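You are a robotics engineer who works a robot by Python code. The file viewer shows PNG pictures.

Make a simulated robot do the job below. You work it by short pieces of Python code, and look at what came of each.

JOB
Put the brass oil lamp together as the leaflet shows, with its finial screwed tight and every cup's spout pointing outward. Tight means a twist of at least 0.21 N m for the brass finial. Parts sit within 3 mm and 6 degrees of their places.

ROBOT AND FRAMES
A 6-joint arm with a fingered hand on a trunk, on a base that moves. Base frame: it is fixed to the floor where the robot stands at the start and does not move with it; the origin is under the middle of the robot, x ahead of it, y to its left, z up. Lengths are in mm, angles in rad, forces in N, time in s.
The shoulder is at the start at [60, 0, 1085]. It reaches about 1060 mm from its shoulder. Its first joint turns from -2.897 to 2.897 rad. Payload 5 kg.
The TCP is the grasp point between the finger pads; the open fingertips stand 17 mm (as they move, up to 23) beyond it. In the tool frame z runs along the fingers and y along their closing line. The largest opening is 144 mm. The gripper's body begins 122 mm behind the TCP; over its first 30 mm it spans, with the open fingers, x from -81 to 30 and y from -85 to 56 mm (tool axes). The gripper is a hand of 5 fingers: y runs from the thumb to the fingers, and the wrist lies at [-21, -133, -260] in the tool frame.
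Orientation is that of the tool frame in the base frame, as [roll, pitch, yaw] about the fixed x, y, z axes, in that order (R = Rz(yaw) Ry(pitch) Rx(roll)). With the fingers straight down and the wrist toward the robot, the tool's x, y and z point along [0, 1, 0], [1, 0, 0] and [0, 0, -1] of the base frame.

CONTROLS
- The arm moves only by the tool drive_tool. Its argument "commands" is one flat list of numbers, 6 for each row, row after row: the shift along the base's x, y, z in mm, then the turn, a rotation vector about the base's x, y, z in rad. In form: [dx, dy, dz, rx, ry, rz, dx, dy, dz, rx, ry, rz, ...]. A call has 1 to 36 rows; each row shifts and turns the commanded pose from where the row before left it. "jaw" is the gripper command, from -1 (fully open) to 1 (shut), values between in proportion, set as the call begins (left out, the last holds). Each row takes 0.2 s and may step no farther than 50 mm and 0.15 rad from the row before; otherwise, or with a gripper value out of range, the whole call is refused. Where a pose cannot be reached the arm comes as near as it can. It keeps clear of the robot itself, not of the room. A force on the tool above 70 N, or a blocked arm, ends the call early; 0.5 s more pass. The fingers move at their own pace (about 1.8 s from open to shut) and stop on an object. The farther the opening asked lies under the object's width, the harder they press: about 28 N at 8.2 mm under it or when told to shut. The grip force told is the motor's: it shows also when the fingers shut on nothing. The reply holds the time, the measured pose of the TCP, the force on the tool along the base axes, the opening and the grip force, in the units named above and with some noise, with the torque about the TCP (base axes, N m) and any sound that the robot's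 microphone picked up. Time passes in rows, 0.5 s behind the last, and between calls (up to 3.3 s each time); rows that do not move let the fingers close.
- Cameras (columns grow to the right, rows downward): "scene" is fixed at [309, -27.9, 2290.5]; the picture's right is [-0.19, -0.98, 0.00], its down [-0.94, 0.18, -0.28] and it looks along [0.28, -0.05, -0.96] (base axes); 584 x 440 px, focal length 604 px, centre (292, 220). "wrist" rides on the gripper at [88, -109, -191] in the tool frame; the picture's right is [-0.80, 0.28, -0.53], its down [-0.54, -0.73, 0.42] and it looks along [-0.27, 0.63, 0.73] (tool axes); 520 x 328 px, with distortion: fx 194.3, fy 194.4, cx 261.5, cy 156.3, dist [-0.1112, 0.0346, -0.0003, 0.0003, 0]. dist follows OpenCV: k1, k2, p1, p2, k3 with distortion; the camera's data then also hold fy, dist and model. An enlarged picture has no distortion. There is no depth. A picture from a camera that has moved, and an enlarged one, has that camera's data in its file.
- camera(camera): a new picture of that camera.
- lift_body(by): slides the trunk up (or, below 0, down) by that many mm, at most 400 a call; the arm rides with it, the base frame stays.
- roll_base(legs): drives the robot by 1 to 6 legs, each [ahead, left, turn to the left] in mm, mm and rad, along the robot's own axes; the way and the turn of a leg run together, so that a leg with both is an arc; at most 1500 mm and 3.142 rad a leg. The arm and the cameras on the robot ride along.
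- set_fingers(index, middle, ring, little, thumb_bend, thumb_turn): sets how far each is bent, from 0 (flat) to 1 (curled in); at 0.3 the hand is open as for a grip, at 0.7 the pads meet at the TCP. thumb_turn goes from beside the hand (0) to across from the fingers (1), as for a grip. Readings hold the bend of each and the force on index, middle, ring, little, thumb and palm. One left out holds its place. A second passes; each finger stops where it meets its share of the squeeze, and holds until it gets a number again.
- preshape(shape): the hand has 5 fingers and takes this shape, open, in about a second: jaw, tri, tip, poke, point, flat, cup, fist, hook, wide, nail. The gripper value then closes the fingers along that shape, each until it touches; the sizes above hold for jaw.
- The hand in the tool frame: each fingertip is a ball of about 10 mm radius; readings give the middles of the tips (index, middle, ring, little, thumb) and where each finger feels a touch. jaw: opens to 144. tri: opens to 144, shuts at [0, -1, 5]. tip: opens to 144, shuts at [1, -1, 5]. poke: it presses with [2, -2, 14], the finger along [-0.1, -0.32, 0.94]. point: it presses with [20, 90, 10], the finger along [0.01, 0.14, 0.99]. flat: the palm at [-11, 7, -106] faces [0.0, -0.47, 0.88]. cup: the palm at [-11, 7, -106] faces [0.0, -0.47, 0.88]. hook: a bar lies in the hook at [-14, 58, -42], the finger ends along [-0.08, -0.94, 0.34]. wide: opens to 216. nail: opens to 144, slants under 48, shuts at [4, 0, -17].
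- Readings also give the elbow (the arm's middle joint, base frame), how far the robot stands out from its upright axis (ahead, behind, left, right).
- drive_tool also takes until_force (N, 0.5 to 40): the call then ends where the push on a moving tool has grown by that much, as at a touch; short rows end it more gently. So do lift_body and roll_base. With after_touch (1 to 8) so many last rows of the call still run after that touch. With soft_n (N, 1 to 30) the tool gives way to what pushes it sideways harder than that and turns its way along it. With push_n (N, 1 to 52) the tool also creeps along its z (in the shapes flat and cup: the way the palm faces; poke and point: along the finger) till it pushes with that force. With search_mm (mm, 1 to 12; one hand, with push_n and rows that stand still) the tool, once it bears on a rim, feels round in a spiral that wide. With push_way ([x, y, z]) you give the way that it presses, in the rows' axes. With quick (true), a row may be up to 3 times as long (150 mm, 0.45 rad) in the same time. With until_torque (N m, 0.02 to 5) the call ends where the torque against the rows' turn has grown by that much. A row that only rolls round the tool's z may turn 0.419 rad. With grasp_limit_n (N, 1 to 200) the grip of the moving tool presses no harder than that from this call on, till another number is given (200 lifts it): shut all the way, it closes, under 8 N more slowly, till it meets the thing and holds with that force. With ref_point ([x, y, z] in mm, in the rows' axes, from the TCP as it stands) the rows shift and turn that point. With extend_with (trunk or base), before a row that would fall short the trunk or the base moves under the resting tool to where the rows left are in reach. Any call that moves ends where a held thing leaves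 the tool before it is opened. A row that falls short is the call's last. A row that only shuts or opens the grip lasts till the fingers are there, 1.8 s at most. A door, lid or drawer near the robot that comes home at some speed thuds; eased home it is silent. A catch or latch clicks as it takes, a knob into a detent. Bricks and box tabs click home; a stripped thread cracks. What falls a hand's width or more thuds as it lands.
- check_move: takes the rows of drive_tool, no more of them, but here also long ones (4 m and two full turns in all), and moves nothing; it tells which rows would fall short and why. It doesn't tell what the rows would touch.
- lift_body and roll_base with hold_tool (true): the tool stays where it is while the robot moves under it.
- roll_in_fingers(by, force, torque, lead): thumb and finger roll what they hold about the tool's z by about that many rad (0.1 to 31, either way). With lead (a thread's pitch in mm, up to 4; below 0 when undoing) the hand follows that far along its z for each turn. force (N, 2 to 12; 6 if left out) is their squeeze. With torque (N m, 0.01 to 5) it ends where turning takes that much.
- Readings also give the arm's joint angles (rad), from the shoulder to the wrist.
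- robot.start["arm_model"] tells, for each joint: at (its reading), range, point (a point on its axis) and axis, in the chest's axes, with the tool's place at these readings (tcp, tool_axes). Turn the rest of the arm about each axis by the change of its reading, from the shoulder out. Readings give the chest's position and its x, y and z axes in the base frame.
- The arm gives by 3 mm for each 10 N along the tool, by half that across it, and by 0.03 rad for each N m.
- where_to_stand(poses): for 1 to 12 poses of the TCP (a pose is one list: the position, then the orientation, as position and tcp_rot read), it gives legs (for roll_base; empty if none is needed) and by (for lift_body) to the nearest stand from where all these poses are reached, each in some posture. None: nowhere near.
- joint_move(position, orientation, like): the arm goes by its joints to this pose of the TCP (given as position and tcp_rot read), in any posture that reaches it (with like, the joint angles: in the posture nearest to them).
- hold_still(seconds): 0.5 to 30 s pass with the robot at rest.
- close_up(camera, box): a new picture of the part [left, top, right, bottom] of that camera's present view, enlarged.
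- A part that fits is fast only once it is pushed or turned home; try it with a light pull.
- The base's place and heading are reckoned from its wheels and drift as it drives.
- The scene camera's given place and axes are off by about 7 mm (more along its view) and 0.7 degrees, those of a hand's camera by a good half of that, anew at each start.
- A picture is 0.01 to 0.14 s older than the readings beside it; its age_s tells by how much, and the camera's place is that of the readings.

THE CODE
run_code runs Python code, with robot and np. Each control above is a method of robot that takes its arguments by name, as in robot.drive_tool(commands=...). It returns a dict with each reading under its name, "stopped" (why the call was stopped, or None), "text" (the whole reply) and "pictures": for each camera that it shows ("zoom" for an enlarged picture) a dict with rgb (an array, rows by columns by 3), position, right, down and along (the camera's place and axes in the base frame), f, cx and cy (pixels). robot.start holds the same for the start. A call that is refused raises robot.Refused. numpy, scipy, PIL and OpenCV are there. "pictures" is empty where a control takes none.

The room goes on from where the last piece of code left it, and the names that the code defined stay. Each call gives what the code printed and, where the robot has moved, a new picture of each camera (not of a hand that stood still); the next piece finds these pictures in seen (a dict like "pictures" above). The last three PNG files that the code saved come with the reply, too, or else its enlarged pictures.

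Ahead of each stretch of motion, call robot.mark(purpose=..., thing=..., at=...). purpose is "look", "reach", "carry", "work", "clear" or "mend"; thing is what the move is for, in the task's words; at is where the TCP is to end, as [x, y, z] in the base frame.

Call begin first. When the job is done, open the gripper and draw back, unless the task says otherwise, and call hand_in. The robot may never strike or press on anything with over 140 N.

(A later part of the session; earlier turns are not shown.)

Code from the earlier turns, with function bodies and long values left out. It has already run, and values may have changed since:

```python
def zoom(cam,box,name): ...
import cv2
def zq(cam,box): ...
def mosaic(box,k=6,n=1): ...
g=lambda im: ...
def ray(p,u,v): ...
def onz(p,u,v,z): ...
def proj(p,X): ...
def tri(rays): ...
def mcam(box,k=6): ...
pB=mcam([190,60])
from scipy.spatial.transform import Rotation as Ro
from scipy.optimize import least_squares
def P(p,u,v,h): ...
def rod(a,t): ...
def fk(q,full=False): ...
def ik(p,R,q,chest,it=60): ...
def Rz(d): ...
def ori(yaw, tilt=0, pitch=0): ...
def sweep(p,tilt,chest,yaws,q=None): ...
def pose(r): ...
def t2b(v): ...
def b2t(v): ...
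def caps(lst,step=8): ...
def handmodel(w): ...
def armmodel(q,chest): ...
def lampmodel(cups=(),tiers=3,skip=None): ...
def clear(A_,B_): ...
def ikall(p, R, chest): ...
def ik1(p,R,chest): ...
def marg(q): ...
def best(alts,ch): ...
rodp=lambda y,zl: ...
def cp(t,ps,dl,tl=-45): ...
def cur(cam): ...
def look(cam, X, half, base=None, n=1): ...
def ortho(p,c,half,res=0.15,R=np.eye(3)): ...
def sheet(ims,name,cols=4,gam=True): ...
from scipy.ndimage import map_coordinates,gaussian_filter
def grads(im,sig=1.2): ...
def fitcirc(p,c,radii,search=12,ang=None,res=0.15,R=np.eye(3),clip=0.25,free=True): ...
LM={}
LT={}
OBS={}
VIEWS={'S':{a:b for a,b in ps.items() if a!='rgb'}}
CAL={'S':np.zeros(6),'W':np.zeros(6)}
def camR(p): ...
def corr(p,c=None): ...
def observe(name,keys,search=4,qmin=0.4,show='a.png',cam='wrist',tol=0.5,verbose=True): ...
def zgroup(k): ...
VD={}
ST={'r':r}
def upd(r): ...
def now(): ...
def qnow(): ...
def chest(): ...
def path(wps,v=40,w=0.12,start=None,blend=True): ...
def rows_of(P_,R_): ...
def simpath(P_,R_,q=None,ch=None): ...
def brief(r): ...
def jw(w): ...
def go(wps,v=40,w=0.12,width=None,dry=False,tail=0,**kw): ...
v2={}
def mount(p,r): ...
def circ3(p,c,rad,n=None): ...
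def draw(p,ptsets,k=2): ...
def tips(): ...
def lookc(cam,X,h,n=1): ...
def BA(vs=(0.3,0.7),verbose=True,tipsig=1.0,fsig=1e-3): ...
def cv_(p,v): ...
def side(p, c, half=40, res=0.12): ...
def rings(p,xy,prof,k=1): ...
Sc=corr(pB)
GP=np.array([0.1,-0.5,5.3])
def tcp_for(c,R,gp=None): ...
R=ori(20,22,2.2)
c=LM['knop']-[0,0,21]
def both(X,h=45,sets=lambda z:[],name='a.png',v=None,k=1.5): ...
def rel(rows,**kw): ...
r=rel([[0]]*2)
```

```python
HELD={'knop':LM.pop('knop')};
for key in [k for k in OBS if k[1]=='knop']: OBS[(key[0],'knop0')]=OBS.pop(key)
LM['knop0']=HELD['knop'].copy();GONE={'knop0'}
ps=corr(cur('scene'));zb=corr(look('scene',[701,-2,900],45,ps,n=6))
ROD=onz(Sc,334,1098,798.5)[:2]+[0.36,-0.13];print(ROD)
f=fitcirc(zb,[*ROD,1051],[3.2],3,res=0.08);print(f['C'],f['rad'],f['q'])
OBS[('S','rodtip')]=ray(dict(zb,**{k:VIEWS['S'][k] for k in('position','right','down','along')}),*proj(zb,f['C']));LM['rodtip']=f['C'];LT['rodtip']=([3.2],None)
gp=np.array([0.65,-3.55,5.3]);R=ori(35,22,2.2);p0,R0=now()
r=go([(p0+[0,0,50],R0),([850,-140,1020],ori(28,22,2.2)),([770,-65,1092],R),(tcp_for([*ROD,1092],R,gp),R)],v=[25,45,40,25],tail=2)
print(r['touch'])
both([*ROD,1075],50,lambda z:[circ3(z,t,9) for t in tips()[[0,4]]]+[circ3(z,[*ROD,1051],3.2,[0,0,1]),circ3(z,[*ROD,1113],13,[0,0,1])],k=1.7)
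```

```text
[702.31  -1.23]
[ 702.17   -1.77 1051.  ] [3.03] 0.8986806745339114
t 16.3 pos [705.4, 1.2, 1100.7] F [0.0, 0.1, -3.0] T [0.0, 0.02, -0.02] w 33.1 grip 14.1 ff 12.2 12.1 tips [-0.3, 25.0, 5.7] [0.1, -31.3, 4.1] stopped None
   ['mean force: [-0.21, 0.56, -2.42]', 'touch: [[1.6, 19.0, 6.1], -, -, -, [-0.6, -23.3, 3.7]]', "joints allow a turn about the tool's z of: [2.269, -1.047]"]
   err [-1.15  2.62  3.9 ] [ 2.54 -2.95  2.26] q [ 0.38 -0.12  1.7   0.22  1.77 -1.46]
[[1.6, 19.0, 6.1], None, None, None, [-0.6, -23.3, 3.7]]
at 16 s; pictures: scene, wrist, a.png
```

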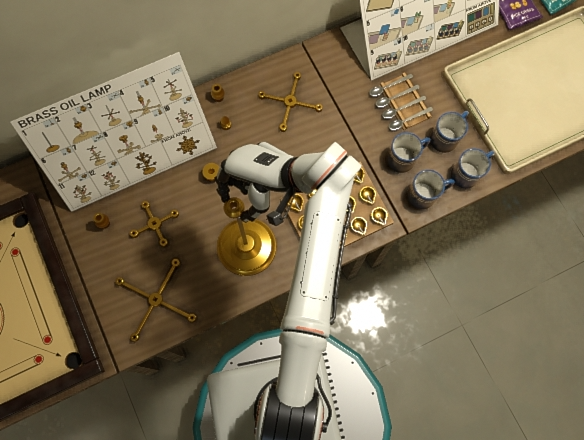

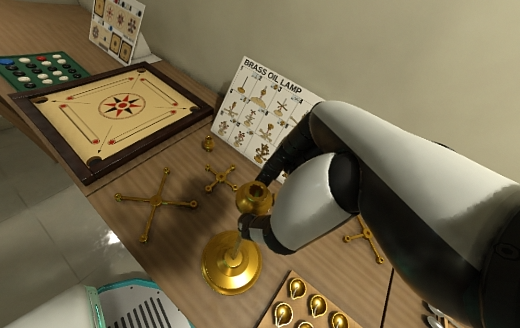

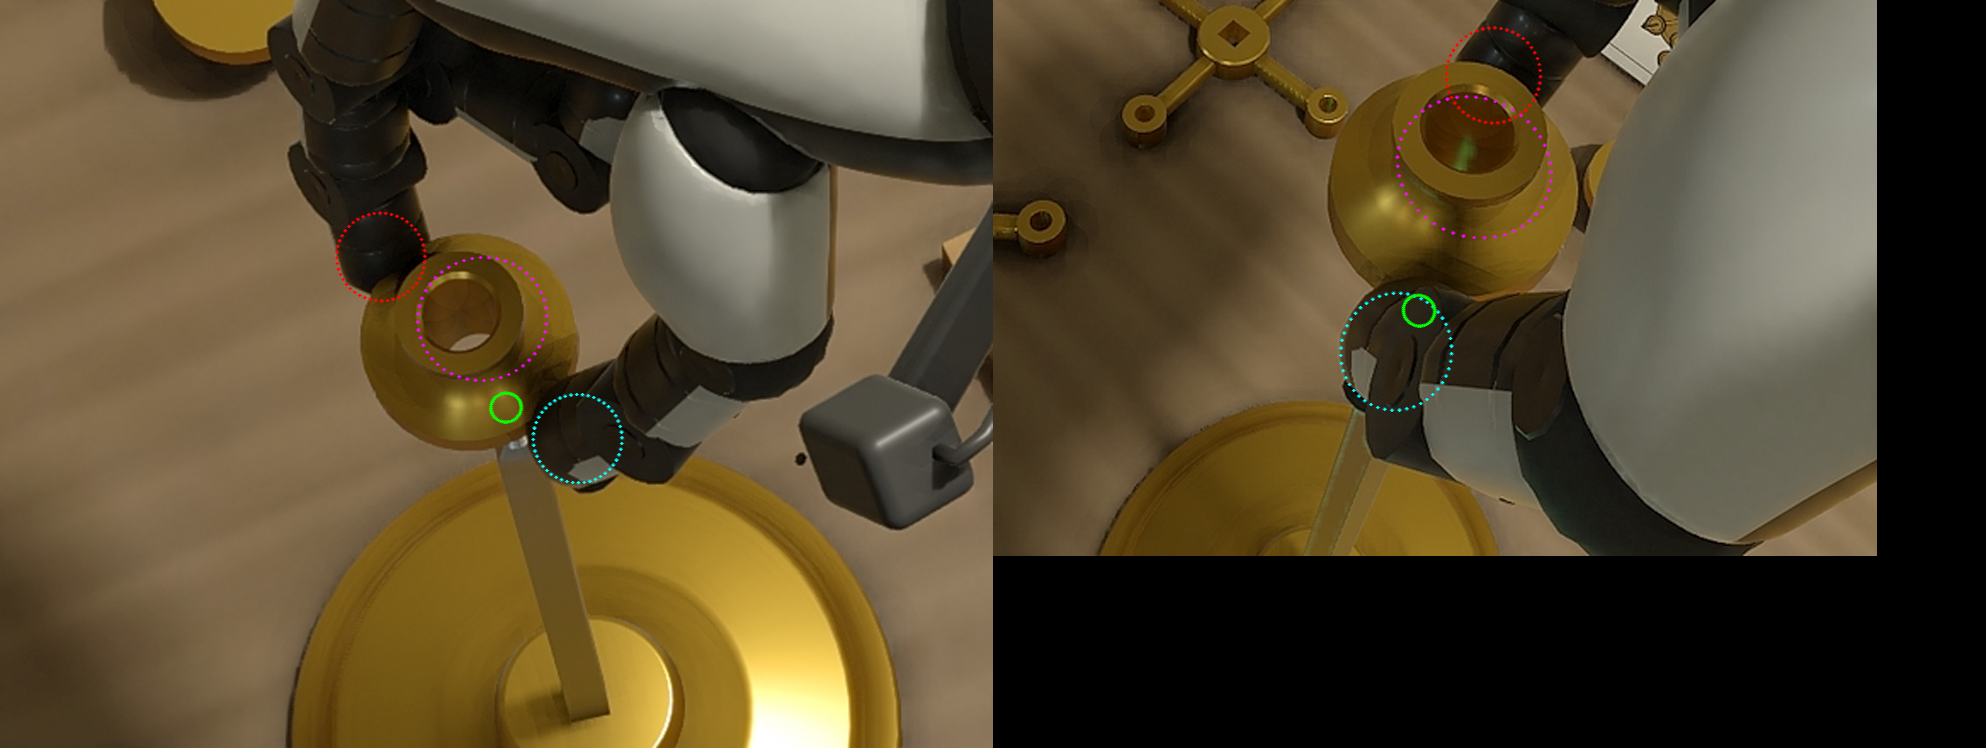

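```python
def ringpts(r,h,c=(0,0),mode='all',a0=0,a1=360,n=None):
    t=np.radians(np.linspace(a0,a1,n or max(24,int(r*4)),endpoint=False))
    P_=np.c_[c[0]+r*np.cos(t),c[1]+r*np.sin(t),np.full(len(t),h)];T_=np.c_[-np.sin(t),np.cos(t),0*t];N_=np.c_[np.cos(t),np.sin(t),0*t]
    return (P_,T_,N_,np.full(len(t),{'all':0,'front':1,'back':2}[mode]))
def linepts(a,b,n=10,N=None):
    a=np.array(a,float);b=np.array(b,float);s=np.linspace(0.1,0.9,n)[:,None];T_=np.tile((b-a)/np.linalg.norm(b-a),(n,1))
    return (a+(b-a)*s,T_,np.tile(N if N is not None else [0,0,1.],(n,1)),np.full(n,0 if N is None else 1))
def mk(*parts): return tuple(np.concatenate(x) for x in zip(*parts))
def edgefit(model,views,c,R=np.eye(3),dof=(0,1,2,3,4),ws=(2.5,1.5,1,0.6,0.4,0.4),prior=None,show='a.png',k=1.6,quiet=False):
    P_,T_,N_,M_=model;c=np.array(c,float);R=R.copy();G=[grads(v['rgb'],1.0) for v in views];dof=list(dof)
    c0=c.copy();R0=R.copy();pr=np.array(prior if prior is not None else [20,20,20,0.5,0.5,0.5])
    for w in ws:
        Js=[];bs=[];Ws=[];keep=[]
        for v,(gx,gy) in zip(views,G):
            X=c+P_@R.T;vd=v['position']-X;dist=np.linalg.norm(vd,axis=1);vd/=dist[:,None];fc=((N_@R.T)*vd).sum(1)
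            uv=proj(v,X);H_,W_=v['rgb'].shape[:2]
            ok=((M_==0)|((M_==1)&(fc>0.03))|((M_==2)&(fc<-0.03)))&(uv[:,0]>6)&(uv[:,0]<W_-6)&(uv[:,1]>6)&(uv[:,1]<H_-6)
            if 'mask' in v: ok&=v['mask'](X)
            X=X[ok];uv=uv[ok];t=proj(v,X+0.05*T_[ok]@R.T)-uv;t/=np.linalg.norm(t,axis=1)[:,None];n=np.c_[-t[:,1],t[:,0]]
            ppm=v['f']/np.mean((X-v['position'])@v['along']) if len(X) else 1
            s=np.arange(-w*ppm-1,w*ppm+1.01,0.2);U=uv[:,0,None]-.5+n[:,0,None]*s;V=uv[:,1,None]-.5+n[:,1,None]*s
            a=np.stack([map_coordinates(gx[...,j],[V,U],order=1) for j in range(3)],-1);b=np.stack([map_coordinates(gy[...,j],[V,U],order=1) for j in range(3)],-1)
            gn=np.linalg.norm(a*n[:,0,None,None]+b*n[:,1,None,None],axis=-1);gt=np.linalg.norm(a*t[:,0,None,None]+b*t[:,1,None,None],axis=-1)
            sc=np.maximum(gn-gt,0);pk=np.zeros_like(sc,bool);pk[:,1:-1]=(gn[:,1:-1]>=gn[:,:-2])&(gn[:,1:-1]>=gn[:,2:])
            sc2=np.sqrt(sc)*pk*np.exp(-0.5*(s/(w*ppm*0.8+1))**2);i=sc2.argmax(1);ar=np.arange(len(i));wt=np.minimum(sc[ar,i]/0.25,1)*(sc2[ar,i]>0)
            J=[]
            for d in range(6):
                e=np.eye(3)[d%3];dX=e*0.01 if d<3 else np.cross(e,X-c)*1e-4
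                J.append(((proj(v,X+dX)-uv)*n).sum(1)/(0.01 if d<3 else 1e-4))
            Js.append(np.array(J).T/ppm);bs.append(s[i]/ppm);Ws.append(wt);keep.append((uv,uv+n*s[i][:,None]))
        J=np.vstack(Js)[:,dof];b=np.concatenate(bs);W=np.concatenate(Ws);wr=W.copy()
        cur_=np.r_[c-c0,Ro.from_matrix(R@R0.T).as_rotvec()][dof];L=np.diag((0.5/pr[dof])**2)
        for it in range(10):
            Hh=J.T@(J*wr[:,None])+L;x=np.linalg.solve(Hh,J.T@(b*wr)-L@cur_);e=b-J@x;wr=W/(1+(e/max(0.12,w*0.25))**2)**1.5
        d=np.zeros(6);d[dof]=x;c+=d[:3];R=Ro.from_rotvec(d[3:]).as_matrix()@R
    ims=[];o=0;qs=[]
    for v,(uv,uv2) in zip(views,keep):
        im=cv2.resize(v['rgb'],None,fx=k,fy=k,interpolation=cv2.INTER_CUBIC)
        for (a,b_),w_ in zip(uv,wr[o:o+len(uv)]):cv2.circle(im,(int((a*k-.5)*4),int((b_*k-.5)*4)),4,(0,255,255) if w_>0.25 else (255,0,0),-1,cv2.LINE_AA,2)
        qs.append(round(float((wr[o:o+len(uv)]>0.25).mean()),2) if len(uv) else 0);o+=len(uv);ims.append(im)
    if show:sheet(ims,show,2)
    if not quiet:print('fit c',c,'tilt(deg) axis xy',np.degrees(R[:2,2]),'yaw %.2f'%np.degrees(np.arctan2(R[1,0],R[0,0])),'inl',qs)
    return c,R
MK={'knop':mk(ringpts(13,0),ringpts(8.35,0),ringpts(21.8,-18),ringpts(21.8,-24,mode='front'))}
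def live(): return [k for k in LM if k not in GONE and k!='rodtip']
observe('v5',live(),search=4,show='b.png');BA((0.5,1.2))
ROD=tri([ray(corr(pB),334,1098)]*1+[ray(cv_(v2['foot'],'v2'),*proj(corr(v2['foot'],np.zeros(6)),[0,0,0])*0+0)])[0][:2] if False else ROD
vw=[lookc('scene',[*ROD,1100],30,3),cv_(look('wrist',[*ROD,1100],30,corr(cur('wrist')),2),'v5')]
c,Rk=edgefit(MK['knop'],vw,[701.5,2.5,1117])
```

```text
big0 [0.9 0.9] q0.89; big1 [0.9 0.8] q0.86; big2 [0.8 0.8] q0.73; big3 [0.9 1. ] q0.78; small0 [0.7 1. ] q0.62; small1 [0.7 0.9] q0.77; small2 [0.8 0.9] q0.88; small3 [0.7 0.7] q0.70; mid0 [-2.1  3.8] q0.05 X; mid1 [0.  2.1] q0.74; mid2 [0.2 1.6] q0.84; mid3 [ 3.1 -0.9] q0.18 X; cup0 [0.8 1.4] q0.94; cup1 [0.6 1.7] q0.95; cup4 [0.8 1.4] q0.95; lvase [0.7 0.8] q0.69; fvase [-3.9 -0.9] q0.05 X; collar [0.4 1.2] q0.12 X
cost 24.7 f [-0. -0.] [0. 0.] tipres [0.11 1.04]
S [ 0.67 -5.9  -6.58 -2.64 12.33 10.4 ] sd [2.32 2.03 1.71 1.25 1.51 1.48]
W [ 5.61 -0.05  0.43  2.62 -5.55  7.17] sd [0.66 0.79 1.56 1.05 1.05 1.33]
z {'collar': 794.8, 'cup': 795.1, 'knop0': 803.1, 'rodtip': 1051.0, 'sock': 776.5, 'vase': 818.6} sd 1.914068893083093 xy sd [0.9  0.94]
  S 29 rms 0.05  []
  v1 18 rms 0.09 [-0.29  0.3   0.12  0.11  0.56 -0.19] []
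  v2 15 rms 0.08 [-0.79  0.52  0.49 -1.29 -1.8   0.68] []
  v3 13 rms 0.07 [ 0.46 -0.24 -1.05  0.51  0.16 -0.17] []
  v4 8 rms 0.06 [ 0.54 -0.61  0.86  1.33 -0.21  0.4 ] []
  v5 14 rms 0.06 [-0.08  0.   -0.43 -0.54  0.79 -0.3 ] []
fit c [ 702.79    2.61 1119.35] tilt(deg) axis xy [-1.1   0.65] yaw -0.01 inl [0.36, 0.38]
at 16 s; pictures: b.png, a.png
```

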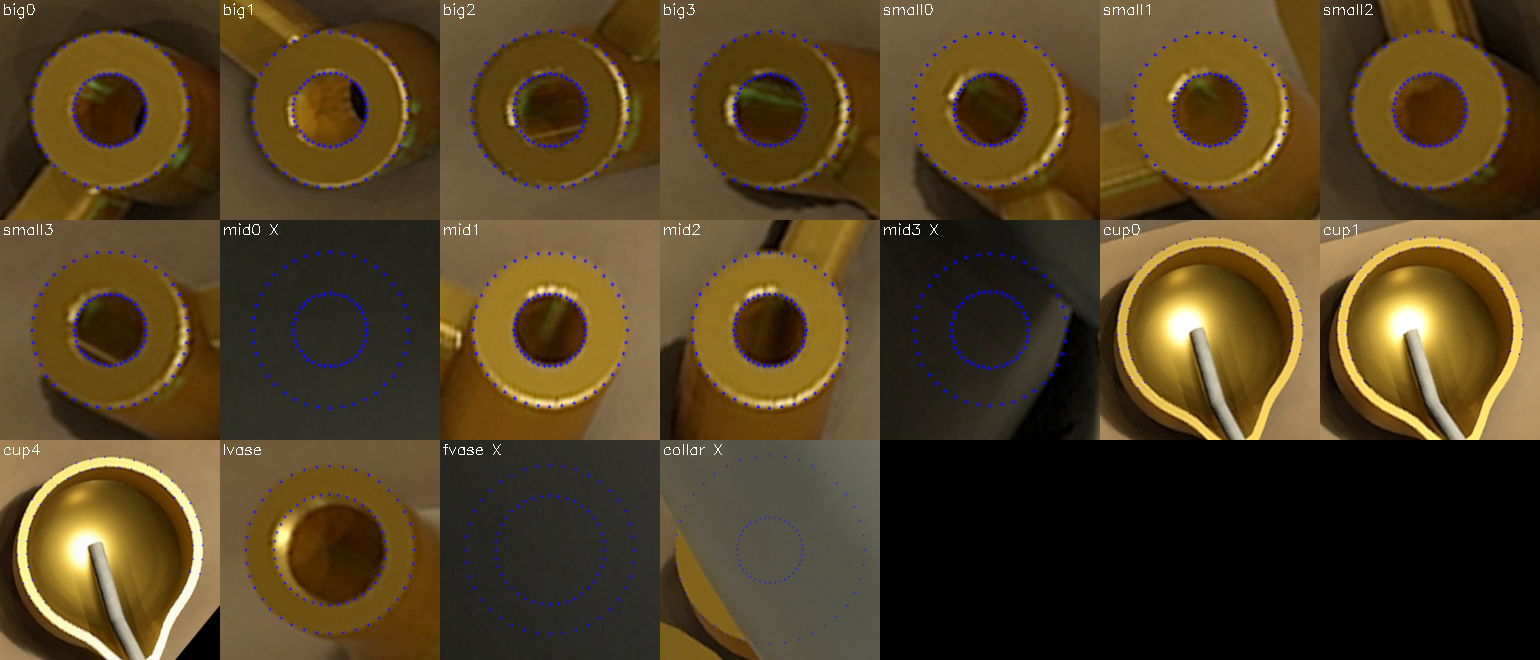

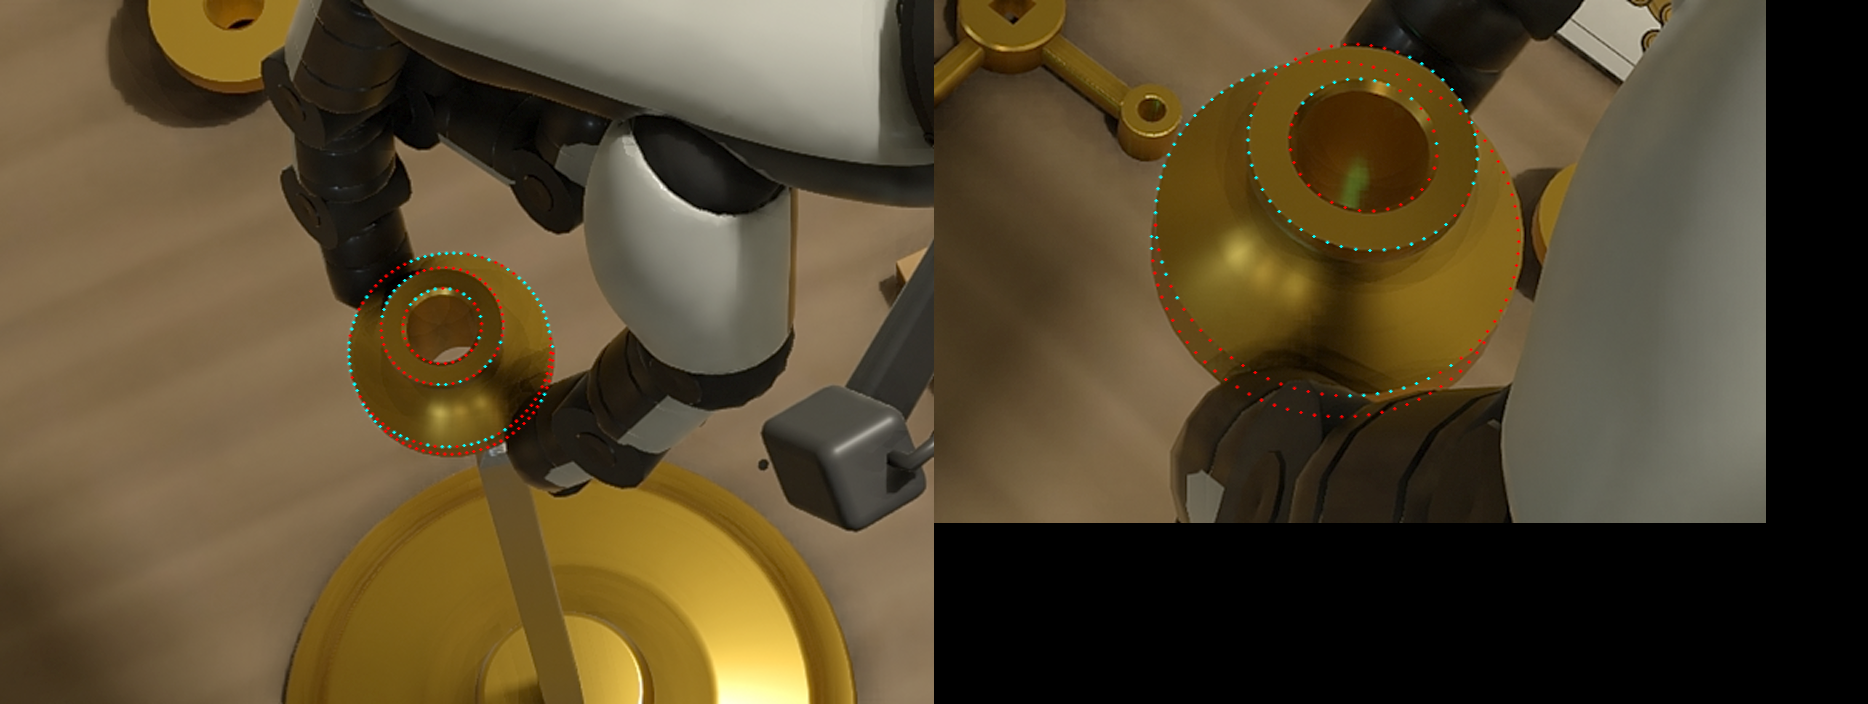

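```python
def rodnow():
    zs=LM['mid0'][2] if 'mid0' in LM else None
    foot=onz(corr(pB),334,1098,zs+24.5);foot[:2]+=[0.36,-0.13]
    o,d=OBS[('S','rodtip')];v=VIEWS['S'];R0=camR(v);pc=corr(v);d=camR(pc)@R0.T@d;o=pc['position']
    tip=o+d*(foot[0]-o[0])/d[0];return foot,tip
foot,tip=rodnow();print(foot,tip);ROD=(foot[:2]+tip[:2])/2
mid=c+Rk@[0,0,-21];d=np.r_[ROD-mid[:2],0];print(mid,d)
p0,R0=now();rv=np.cross(Rk[:,2],[0,0,1])*0.7;R1=Ro.from_rotvec(rv).as_matrix()@R0
p1=mid+d+R1@R0.T@(p0-mid)
r=go([(p1-[0,0,14],R1),(p1-[0,0,72],R1)],v=[5,5],until_force=4,tail=2)
def held(model,guess,R=np.eye(3),half=30,loc=None,**kw):
    name='v%d'%(len(VIEWS));observe(name,loc or live(),search=3,show=None,verbose=False);locate(name)
    vw=[lookc('scene',guess,half,3),cv_(look('wrist',guess,half,corr(cur('wrist')),2),name)];ST['vw']=vw
    return edgefit(model,vw,guess,R,**kw)
def locate(name,vs=(0.6,1.3)):
    v=VIEWS[name];R0=camR(v);ob=[(LM[k],R0.T@o[1],0.12 if k[:3]=='cup' else 0.2) for (a,k),o in OBS.items() if a==name]
    def res(x):
        pc=corr(v,CAL['W']+x);R=camR(pc);e=[np.cross(X-pc['position'],R@d)/s for X,d,s in ob]
        e=[a*np.sqrt(np.log1p(a@a/4)*4/(a@a+1e-9)) for a in e]
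        return np.r_[np.ravel(e),x/np.repeat(vs,3)]
    x=least_squares(res,np.zeros(6)).x;VD[name]=x;print(name,'landmarks',len(ob),'dev',x,'cost %.1f'%(res(x)@res(x)))
c,Rk=held(MK['knop'],c+d+[0,0,-72]+(now()[0]-(p1-[0,0,72])))
```

```text
[701.6   -2.3  800.96] [ 701.6    -2.04 1053.51]
[ 703.2     2.37 1098.36] [-1.6  -4.54  0.  ]
t 20.9 pos [705.4, -2.7, 1026.6] F [-1.1, 1.6, -1.6] T [0.04, 0.01, 0.03] w 33.4 grip 14.1 ff 12.6 12.6 tips [-0.3, 25.0, 5.7] [0.1, -31.3, 4.1] stopped None
   ['mean force: [-0.71, 0.77, -1.89]', 'touch: [[1.0, 19.3, 5.9], -, -, -, [-1.0, -23.2, 4.5]]', "joints allow a turn about the tool's z of: [2.618, -1.047]"]
   err [ 1.57  0.66 -2.06] [-5.32  3.33 -0.01] q [ 0.39 -0.1   1.86  0.3   1.63 -1.52]
v6 landmarks 14 dev [ 0.74  0.15  0.9  -0.11  0.25 -1.5 ] cost 9.1
fit c [ 702.43   -2.44 1045.25] tilt(deg) axis xy [-0.36  0.13] yaw 0.00 inl [0.39, 0.42]
at 21 s; pictures: scene, wrist, a.png
```

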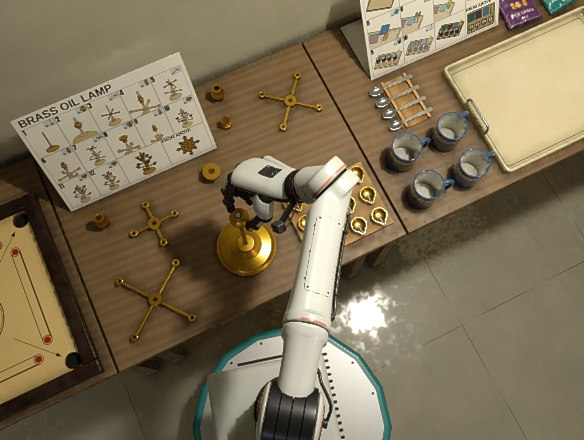

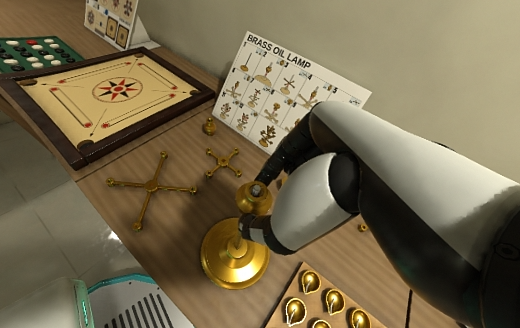

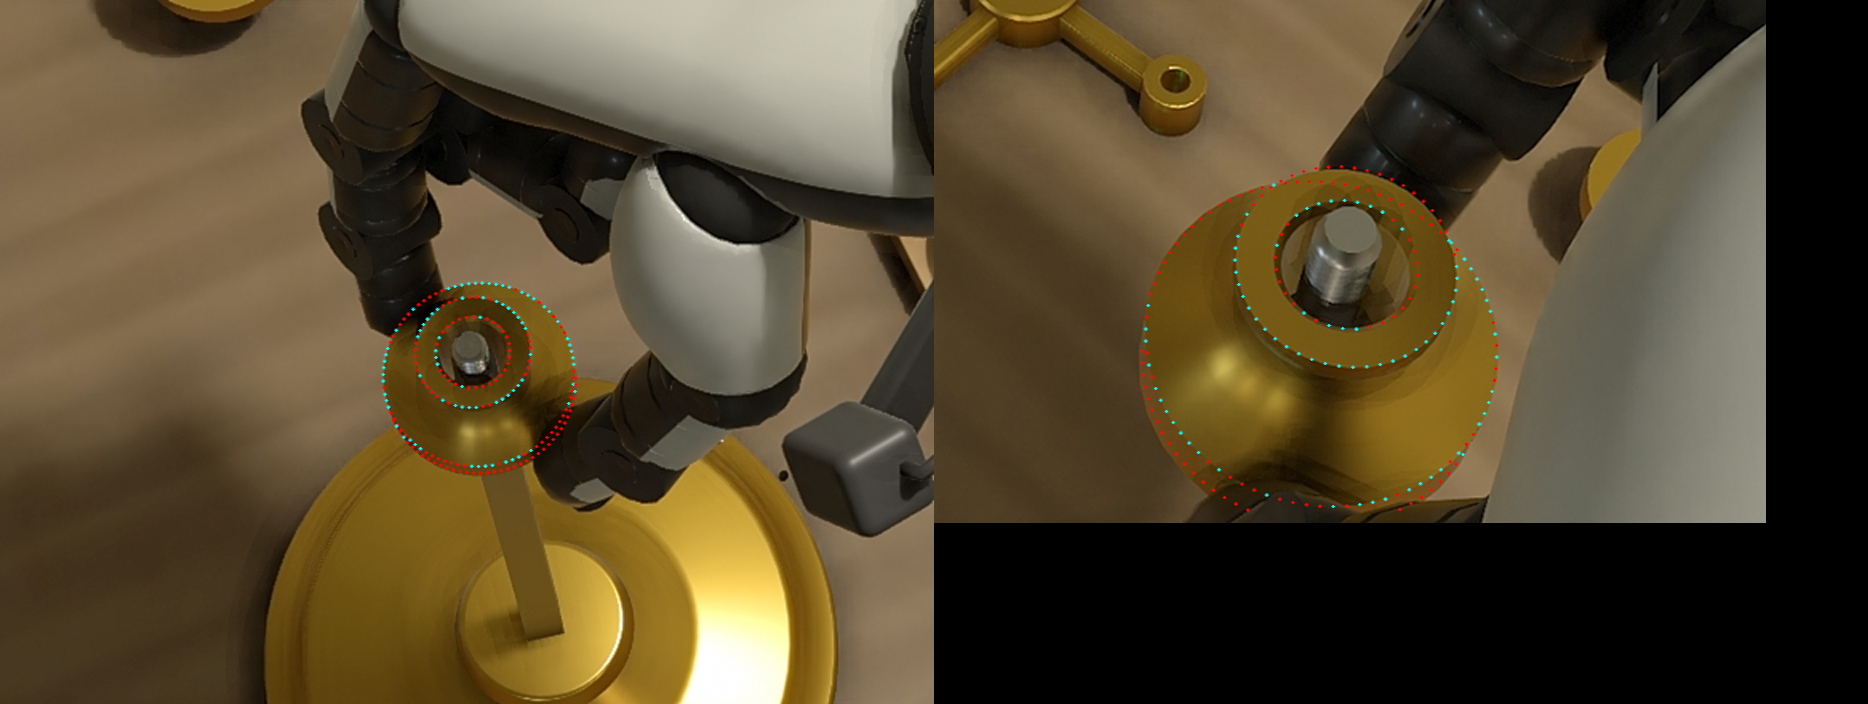

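```python
fs=[fitcirc(v,tip,[3.05],1.5,res=0.06) for v in ST['vw']];print([(f['C'],f['rad'],f['q']) for f in fs],tri([f['ray'] for f in fs]))
p0,R0=now();d=np.r_[ROD-c[:2],0]
r=go([(p0+d+[0,0,-20],R0),(p0+d+[0,0,-105],R0)],v=5,until_force=5,soft_n=2,tail=2)
c,Rk=held(MK['knop'],c+now()[0]-p0)
```

```text
[(array([ 701.83,   -2.11, 1053.51]), array([3.14]), np.float64(0.5645556702736204)), (array([ 701.49,   -2.12, 1053.51]), array([2.98]), np.float64(0.8667873576557452))] (array([ 701.81,   -2.03, 1053.13]), [0.1432256400150883, 0.14322564001531216])
t 26.0 pos [705.4, -3.9, 919.1] F [-0.5, -0.1, -3.4] T [0.0, -0.02, 0.01] w 33.4 grip 14.2 ff 12.6 12.6 tips [-0.3, 25.0, 5.7] [0.1, -31.3, 4.1] stopped None
   ['mean force: [-0.13, 0.81, -2.52]', 'touch: [[0.8, 18.1, 5.7], -, -, -, [-1.1, -23.4, 4.0]]', "joints allow a turn about the tool's z of: [3.316, -1.047]"]
   err [ 0.83 -1.47 -2.5 ] [0. 0. 0.] q [ 0.38 -0.04  2.06  0.45  1.4  -1.63]
v7 landmarks 12 dev [-0.19  0.02  1.26  0.81 -0.96  0.19] cost 9.8
fit c [701.74  -3.03 939.44] tilt(deg) axis xy [-0.68 -0.44] yaw -0.00 inl [0.27, 0.42]
at 26 s; pictures: scene, wrist, a.png
```

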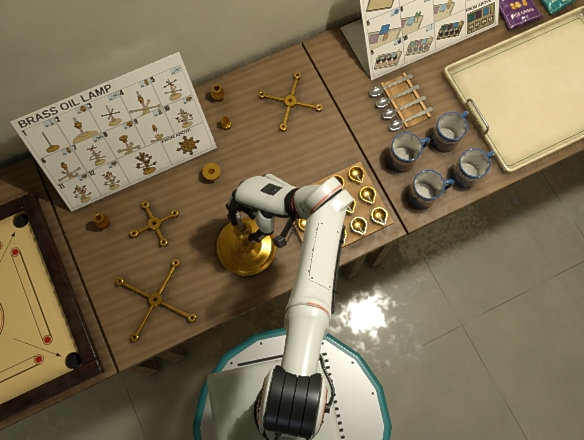

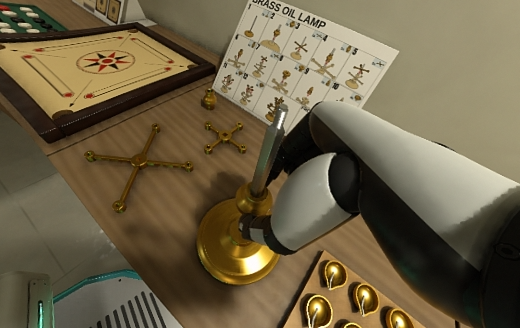

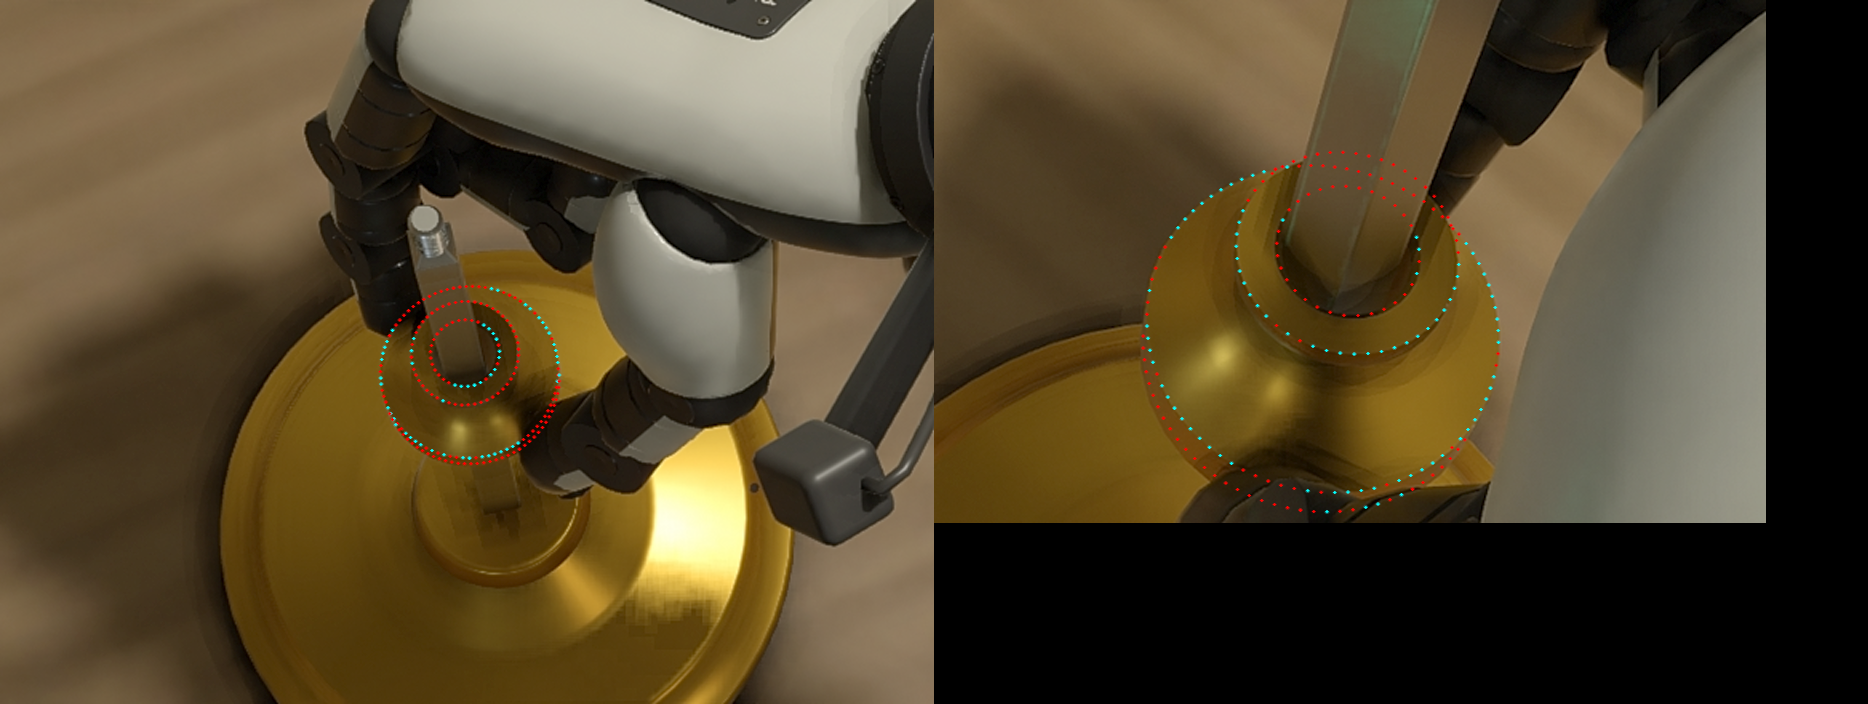

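```python
OBS[('v6','rodtip')]=ray(dict(ST['vw'][1]),0,0) if False else None;del OBS[('v6','rodtip')]
ROD=np.array([701.7,-2.15])
p0,R0=now()
r=go([(p0+[0,0.8,-20],R0),(p0+[-0.3,1.3,-100],R0)],v=5,until_force=4,soft_n=2,tail=2)
c,Rk=held(MK['knop'],c+now()[0]-p0)
```

```text
t 30.9 pos [704.8, -3.5, 824.5] F [-0.3, 0.4, -1.6] T [0.02, -0.05, -0.05] w 33.7 grip 13.9 ff 13.3 13.4 tips [-0.3, 25.0, 5.7] [0.1, -31.3, 4.1] stopped stopped in row 23: the force on the tool changed by as much as was asked; the commanded pose now lies on the row's line, as far along as the tool got
   ['touch: [[1.5, 18.5, 6.3], -, -, -, [-0.6, -23.3, 3.8]]', "joints allow a turn about the tool's z of: [4.712, -1.047]", "stopped in row 23: the force on the tool changed by as much as was asked; the commanded pose now lies on the row's line, as far along as the tool got"]
   err [-0.3 -0.9  5.4] [0. 0. 0.] q [ 0.38  0.09  2.17  0.61  1.2  -1.77]
v8 landmarks 12 dev [ 0.1   0.73  0.93 -0.16 -0.04  0.76] cost 8.7
fit c [701.62  -2.15 843.63] tilt(deg) axis xy [-1.02 -0.05] yaw 0.00 inl [0.3, 0.33]
at 31 s; pictures: scene, wrist, a.png
```

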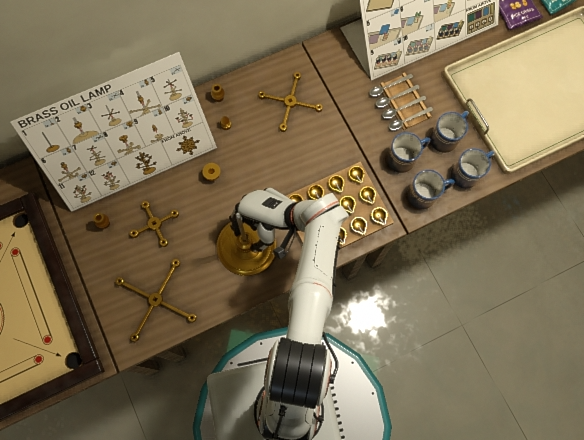

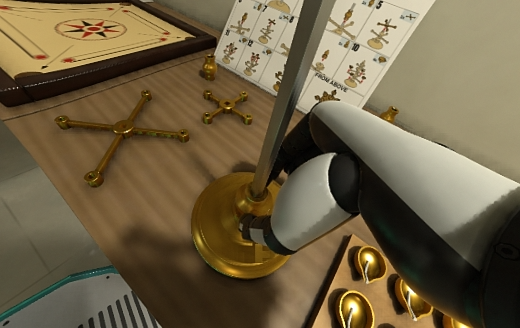

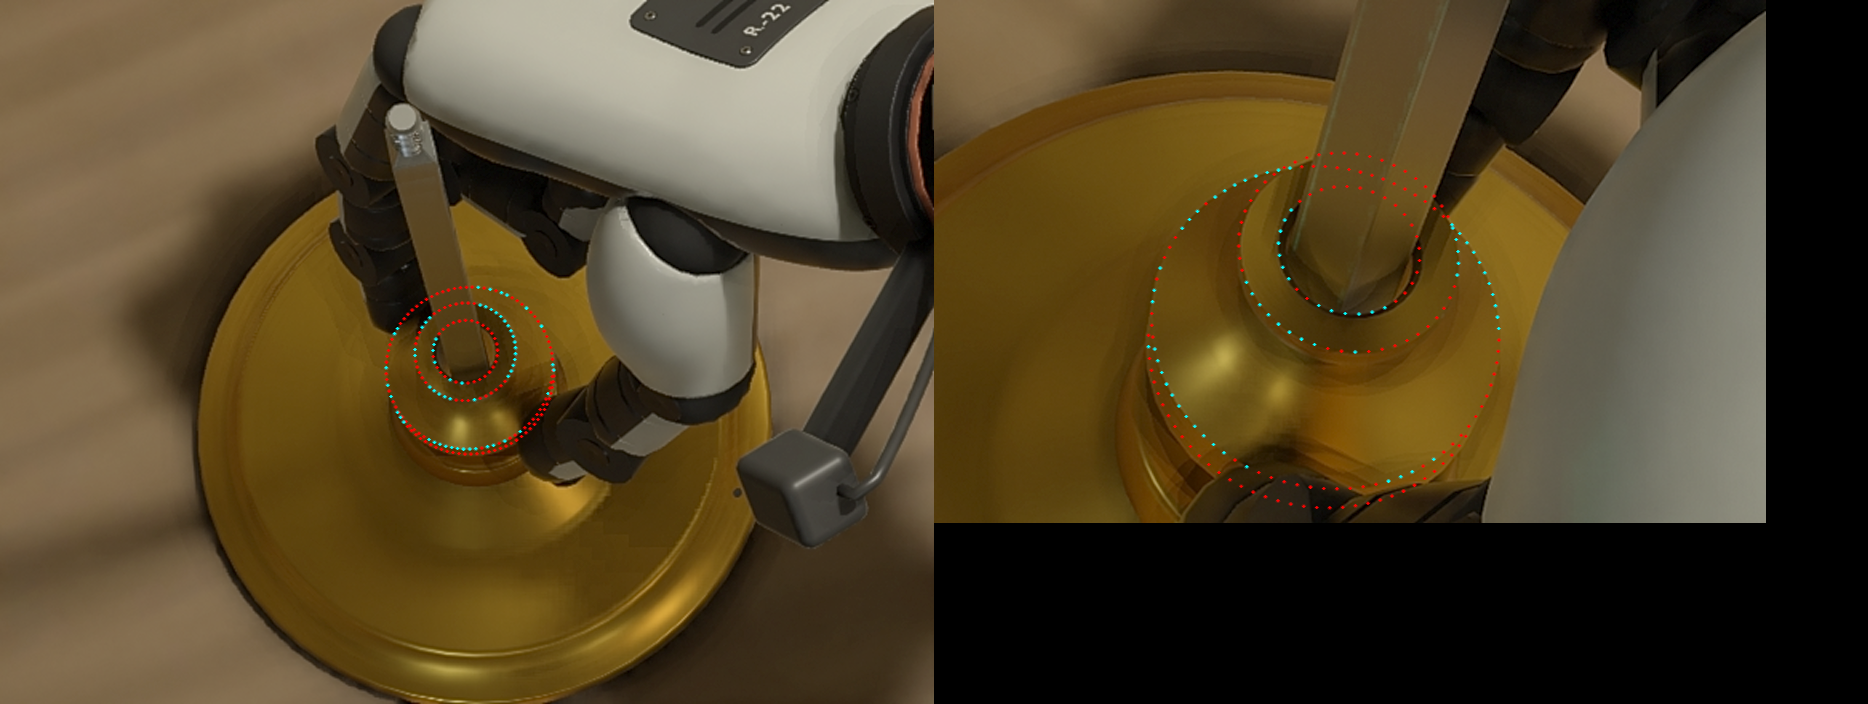

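```python
BA((0.5,1.2),verbose=False);foot,tip=rodnow();print(foot,tip,CAL)
ROD=(foot[:2]+tip[:2])/2+[0.1,0];ZT=LM['mid0'][2]-15
pv=cv_(VIEWS['v2'],'v2');pl=corr(mcam([5,45]))
LF=[tri([ray(pl,*a),ray(pv,*b)]) for a,b in[((31,461),(98,10)),((1045,41),(235,58))]];print(LF)
LB=[onz(pl,399,999,ZT),onz(pl,1270,617,ZT)];print(LB,ZT)
WALL=[onz(corr(pB),25,160,ZT),onz(corr(pB),410,0,ZT)];print(WALL)
l=[(LB[0]+(LF[0][0]-LB[0])*s,LB[1]+(LF[1][0]-LB[1])*s,3,3) for s in np.linspace(0,1,30)]
LEAF=caps(l,10)
def spider(nm):
    P_=np.array([LM[f'{nm}{i}'] for i in range(4)]);c=P_.mean(0);a=np.degrees(np.angle(np.mean(((P_-c)[:,0]+1j*(P_-c)[:,1])**4))/4);return c,a,np.linalg.norm(P_-c,axis=1).mean()
for nm in('big','mid','small'):print(nm,spider(nm))
def cat(*ms): return np.vstack([m[0] for m in ms]),np.concatenate([m[1] for m in ms])
STAGE={'stack':ZT+81,'tiers':0,'cups':[]}
TR=[spider(n)[2] for n in('big','mid','small')];TZ=[ZT+96.5,ZT+169,ZT+241.5];TA=[0.5,45.5,0.5]
def envmodel(skip=None,rodr=7):
    l=[((*ROD,ZT+40),(*ROD,tip[2]-5),rodr,rodr),((*ROD,ZT+40),(*ROD,max(ZT+41,STAGE['stack']-15)),19,19)]
    for t in range(STAGE['tiers']):
        for k in range(4):
            a=np.radians(TA[t]+90*k);e=ROD+TR[t]*np.array([np.cos(a),np.sin(a)])
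            if (t,k)==skip:continue
            l+=[((*ROD,TZ[t]-8),(*e,TZ[t]-8),6,6),((*e,TZ[t]-9),(*e,TZ[t]-6),11,11)]
            if (t,k) in STAGE['cups']:
                for b in np.arange(0,6.28,0.6):
                    c=e+15*np.array([np.cos(b),np.sin(b)]);l.append(((*c,TZ[t]+11),(*c,TZ[t]+12),7,7))
                c=e+27*np.array([np.cos(a),np.sin(a)]);l.append(((*c,TZ[t]+16),(*c,TZ[t]+17),5,5))
    return cat(caps(l,6),LEAF)
nw=np.array([*(WALL[1]-WALL[0])[:2][::-1]*[-1,1],0]);nw/=np.linalg.norm(nw);print('wall normal',nw)
def pathclear(wps,width=70,v=15,w=0.05,extra=None,env=None,start=None,q=None,ch=None):
    P_,R_=path(wps,v,w,start);Q,E=simpath(P_,R_,q,ch);env=env or envmodel();H=handmodel(width)
    if extra is not None:H=cat(H,extra)
    out=[]
    for p,R,q in zip(P_,R_.as_matrix(),Q):
        Hh=(p+H[0]@R.T,H[1]);Am=armmodel(q,chest() if ch is None else ch)
        out.append((clear(Hh,env)[0],clear(Am,env)[0],(Hh[0][:,2]-Hh[1]).min()-ZT,((WALL[0]-Hh[0])@nw-Hh[1]).min()))
    out=np.array(out);print('hand',np.round(out[:,0]).astype(int).tolist());print('min arm %.0f table %.0f wall %.0f'%tuple(out[:,1:].min(0)),'ik %.1f'%E.max(),'dq %.2f'%np.abs(np.diff(Q,axis=0)).max(),'qmin',Q.min(0),'qmax',Q.max(0))
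cb,ab,_=spider('big');p0,R0=now();Rb=ori(ab+135,22,2.2);hx=lambda yaw:np.array([np.cos(np.radians(yaw)),np.sin(np.radians(yaw)),0])
wp=[(p0+hx(-55)*25+[0,0,60],R0),(p0+hx(-55)*40+[0,0,250],R0),([690,40,1105],ori(55,22,2.2)),([620,220,1040],ori(85,22,2.2)),(tcp_for(cb+[0,0,90],Rb),Rb),(tcp_for(cb+[0,0,-3],Rb),Rb)]
pathclear(wp)
```

```text
[701.23  -2.55 801.68] [ 701.23   -2.34 1054.15] {'S': array([ 1.48, -5.97, -6.66, -2.72, 11.95,  9.83]), 'W': array([ 5.85,  0.29,  0.34,  3.51, -6.23,  6.8 ])}
[(array([1032.63,  471.28, 1024.44]), [0.392180325721652, 0.39218032572194456]), (array([1131.64,   63.82, 1032.27]), [0.04518174939253668, 0.04518174939263011])]
[array([887.35, 434.9 , 762.18]), array([991.21,  27.85, 762.18])] 762.1779468909953
[array([1187.71,   59.02,  762.18]), array([1235.83, -134.46,  762.18])]
big (array([608.88, 247.67, 777.18]), np.float64(-37.702083742592414), np.float64(104.9481452080356))
mid (array([1084.74, -197.32,  777.18]), np.float64(-25.391883949903367), np.float64(81.92680121239844))
small (array([807.6 , 222.67, 777.18]), np.float64(16.41083814074458), np.float64(57.9388226182933))
wall normal [0.97 0.24 0.  ]
hand [9, 14, 16, 22, 31, 33, 34, 34, 35, 36, 36, 37, 38, 38, 39, 40, 41, 42, 44, 39, 35, 33, 34, 36, 41, 46, 48, 52, 59, 67, 75, 84, 93, 103, 114, 125, 136, 147, 154, 156, 148, 139, 128, 118, 108, 100, 92, 86, 81, 78, 76, 72, 69, 67, 66, 66, 66, 66]
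min arm 43 table 1 wall 356 ik 0.0 dq 0.04 qmin [-0.31 -0.03  1.58  0.1   1.21 -2.12] qmax [ 0.44  0.36  2.17  0.61  2.02 -1.55]
at 31 s; pictures: none, as the robot has not moved
```

```python
robot.mark(purpose='clear',thing='knop',at=(p0+hx(-55)*25+[0,0,60]).tolist())
r=rel([[0]]*2,jaw=jw(56))
GP=np.array([0.5,-2.0,5.2])
robot.mark(purpose='reach',thing='large arm cross',at=tcp_for(cb+[0,0,-3.5],Rb).tolist())
p0,R0=now()
r=go([(p0+hx(-55)*25+[0,0,60],R0),(p0+hx(-55)*40+[0,0,250],R0),([690,40,1108],ori(55,22,2.2)),([620,220,1040],ori(85,22,2.2)),(tcp_for(cb+[0,0,100],Rb),Rb),(tcp_for(cb+[0,0,22],Rb),Rb)],v=[30,45,40,45,45,30])
observe('v9',live(),search=4,show='b.png');BA((0.5,1.2))
cb,ab,_=spider('big');print(cb,ab,tips()[[0,4]])
both(cb+[0,0,15],60,lambda z:[circ3(z,t,9) for t in tips()[[0,4]]],v='v9')
```

```text
t 32.6 pos [704.4, -3.2, 824.0] F [-0.1, 0.6, -0.4] T [0.03, 0.03, 0.02] w 55.4 grip 0.0 ff 0.1 0.0 tips [0.0, 38.7, 6.3] [-0.1, -39.5, 4.0] stopped None
   ['mean force: [0.23, 0.05, -0.08]', "joints allow a turn about the tool's z of: [4.712, -1.047]"]
t 37.5 pos [611.5, 253.3, 804.4] F [0.3, 0.6, 0.3] T [0.03, 0.0, -0.02] w 55.4 grip 0.0 ff 0.0 0.1 tips [0.0, 38.7, 6.3] [-0.1, -39.5, 4.0] stopped None
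   ["joints allow a turn about the tool's z of: [5.061, -0.873]"]
   err [0.46 3.51 0.51] [ 1.74  8.66 -3.49] q [-0.32  0.32  1.93  0.36  1.49 -2.09]
big0 [0.6 2. ] q0.90; big1 [-0.   1.6] q0.80; big2 [-0.   2.3] q0.80; big3 [0.5 0.1] q0.04 X; small0 [1.6 2.3] q0.22 X; small2 [1.  2.1] q0.93; small3 [1.2 2.6] q0.31 X; lvase [-0.5 -1.8] q0.03 X
cost 39.0 f [ 0. -0.] [0. 0.] tipres [0.55 1.64]
S [ 2.51 -5.53 -7.03 -2.77 10.99 10.06] sd [2.08 1.81 1.42 1.13 1.35 1.15]
W [ 5.17  0.3  -0.1   4.05 -6.2   7.11] sd [0.51 0.73 1.16 0.81 0.84 1.01]
z {'collar': 795.9, 'cup': 795.9, 'knop0': 804.0, 'rodtip': 1051.0, 'sock': 777.7, 'vase': 820.0} sd 1.5237043533219774 xy sd [0.6  0.66]
  S 29 rms 0.05  []
  v1 18 rms 0.08 [-0.19  0.46  0.11  0.1   0.86  0.  ] []
  v2 15 rms 0.08 [-0.8   0.51  0.06 -1.4  -1.92  0.8 ] []
  v3 13 rms 0.07 [ 0.32 -0.38 -1.47  0.64  0.15 -0.11] []
  v4 8 rms 0.05 [ 0.35 -0.91  0.51  1.66 -0.14  0.44] []
  v5 14 rms 0.08 [-0.15 -0.2  -1.01 -0.75  0.96 -0.37] []
  v6 14 rms 0.08 [ 0.64 -0.09  0.36 -0.25  0.4  -1.59] []
  v7 12 rms 0.09 [-0.2  -0.26  0.78  0.82 -1.02  0.16] []
  v8 12 rms 0.08 [-0.04  0.31  0.48 -0.12  0.15  0.6 ] []
  v9 4 rms 0.09 [-0.39  0.59  0.13 -0.6  -0.39  0.55] []
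[608.38 248.27 777.69] -37.6969785412238 [[604.31 291.61 800.18]
 [614.92 214.11 799.04]]
at 37 s; pictures: scene, wrist, b.png, a.png
```

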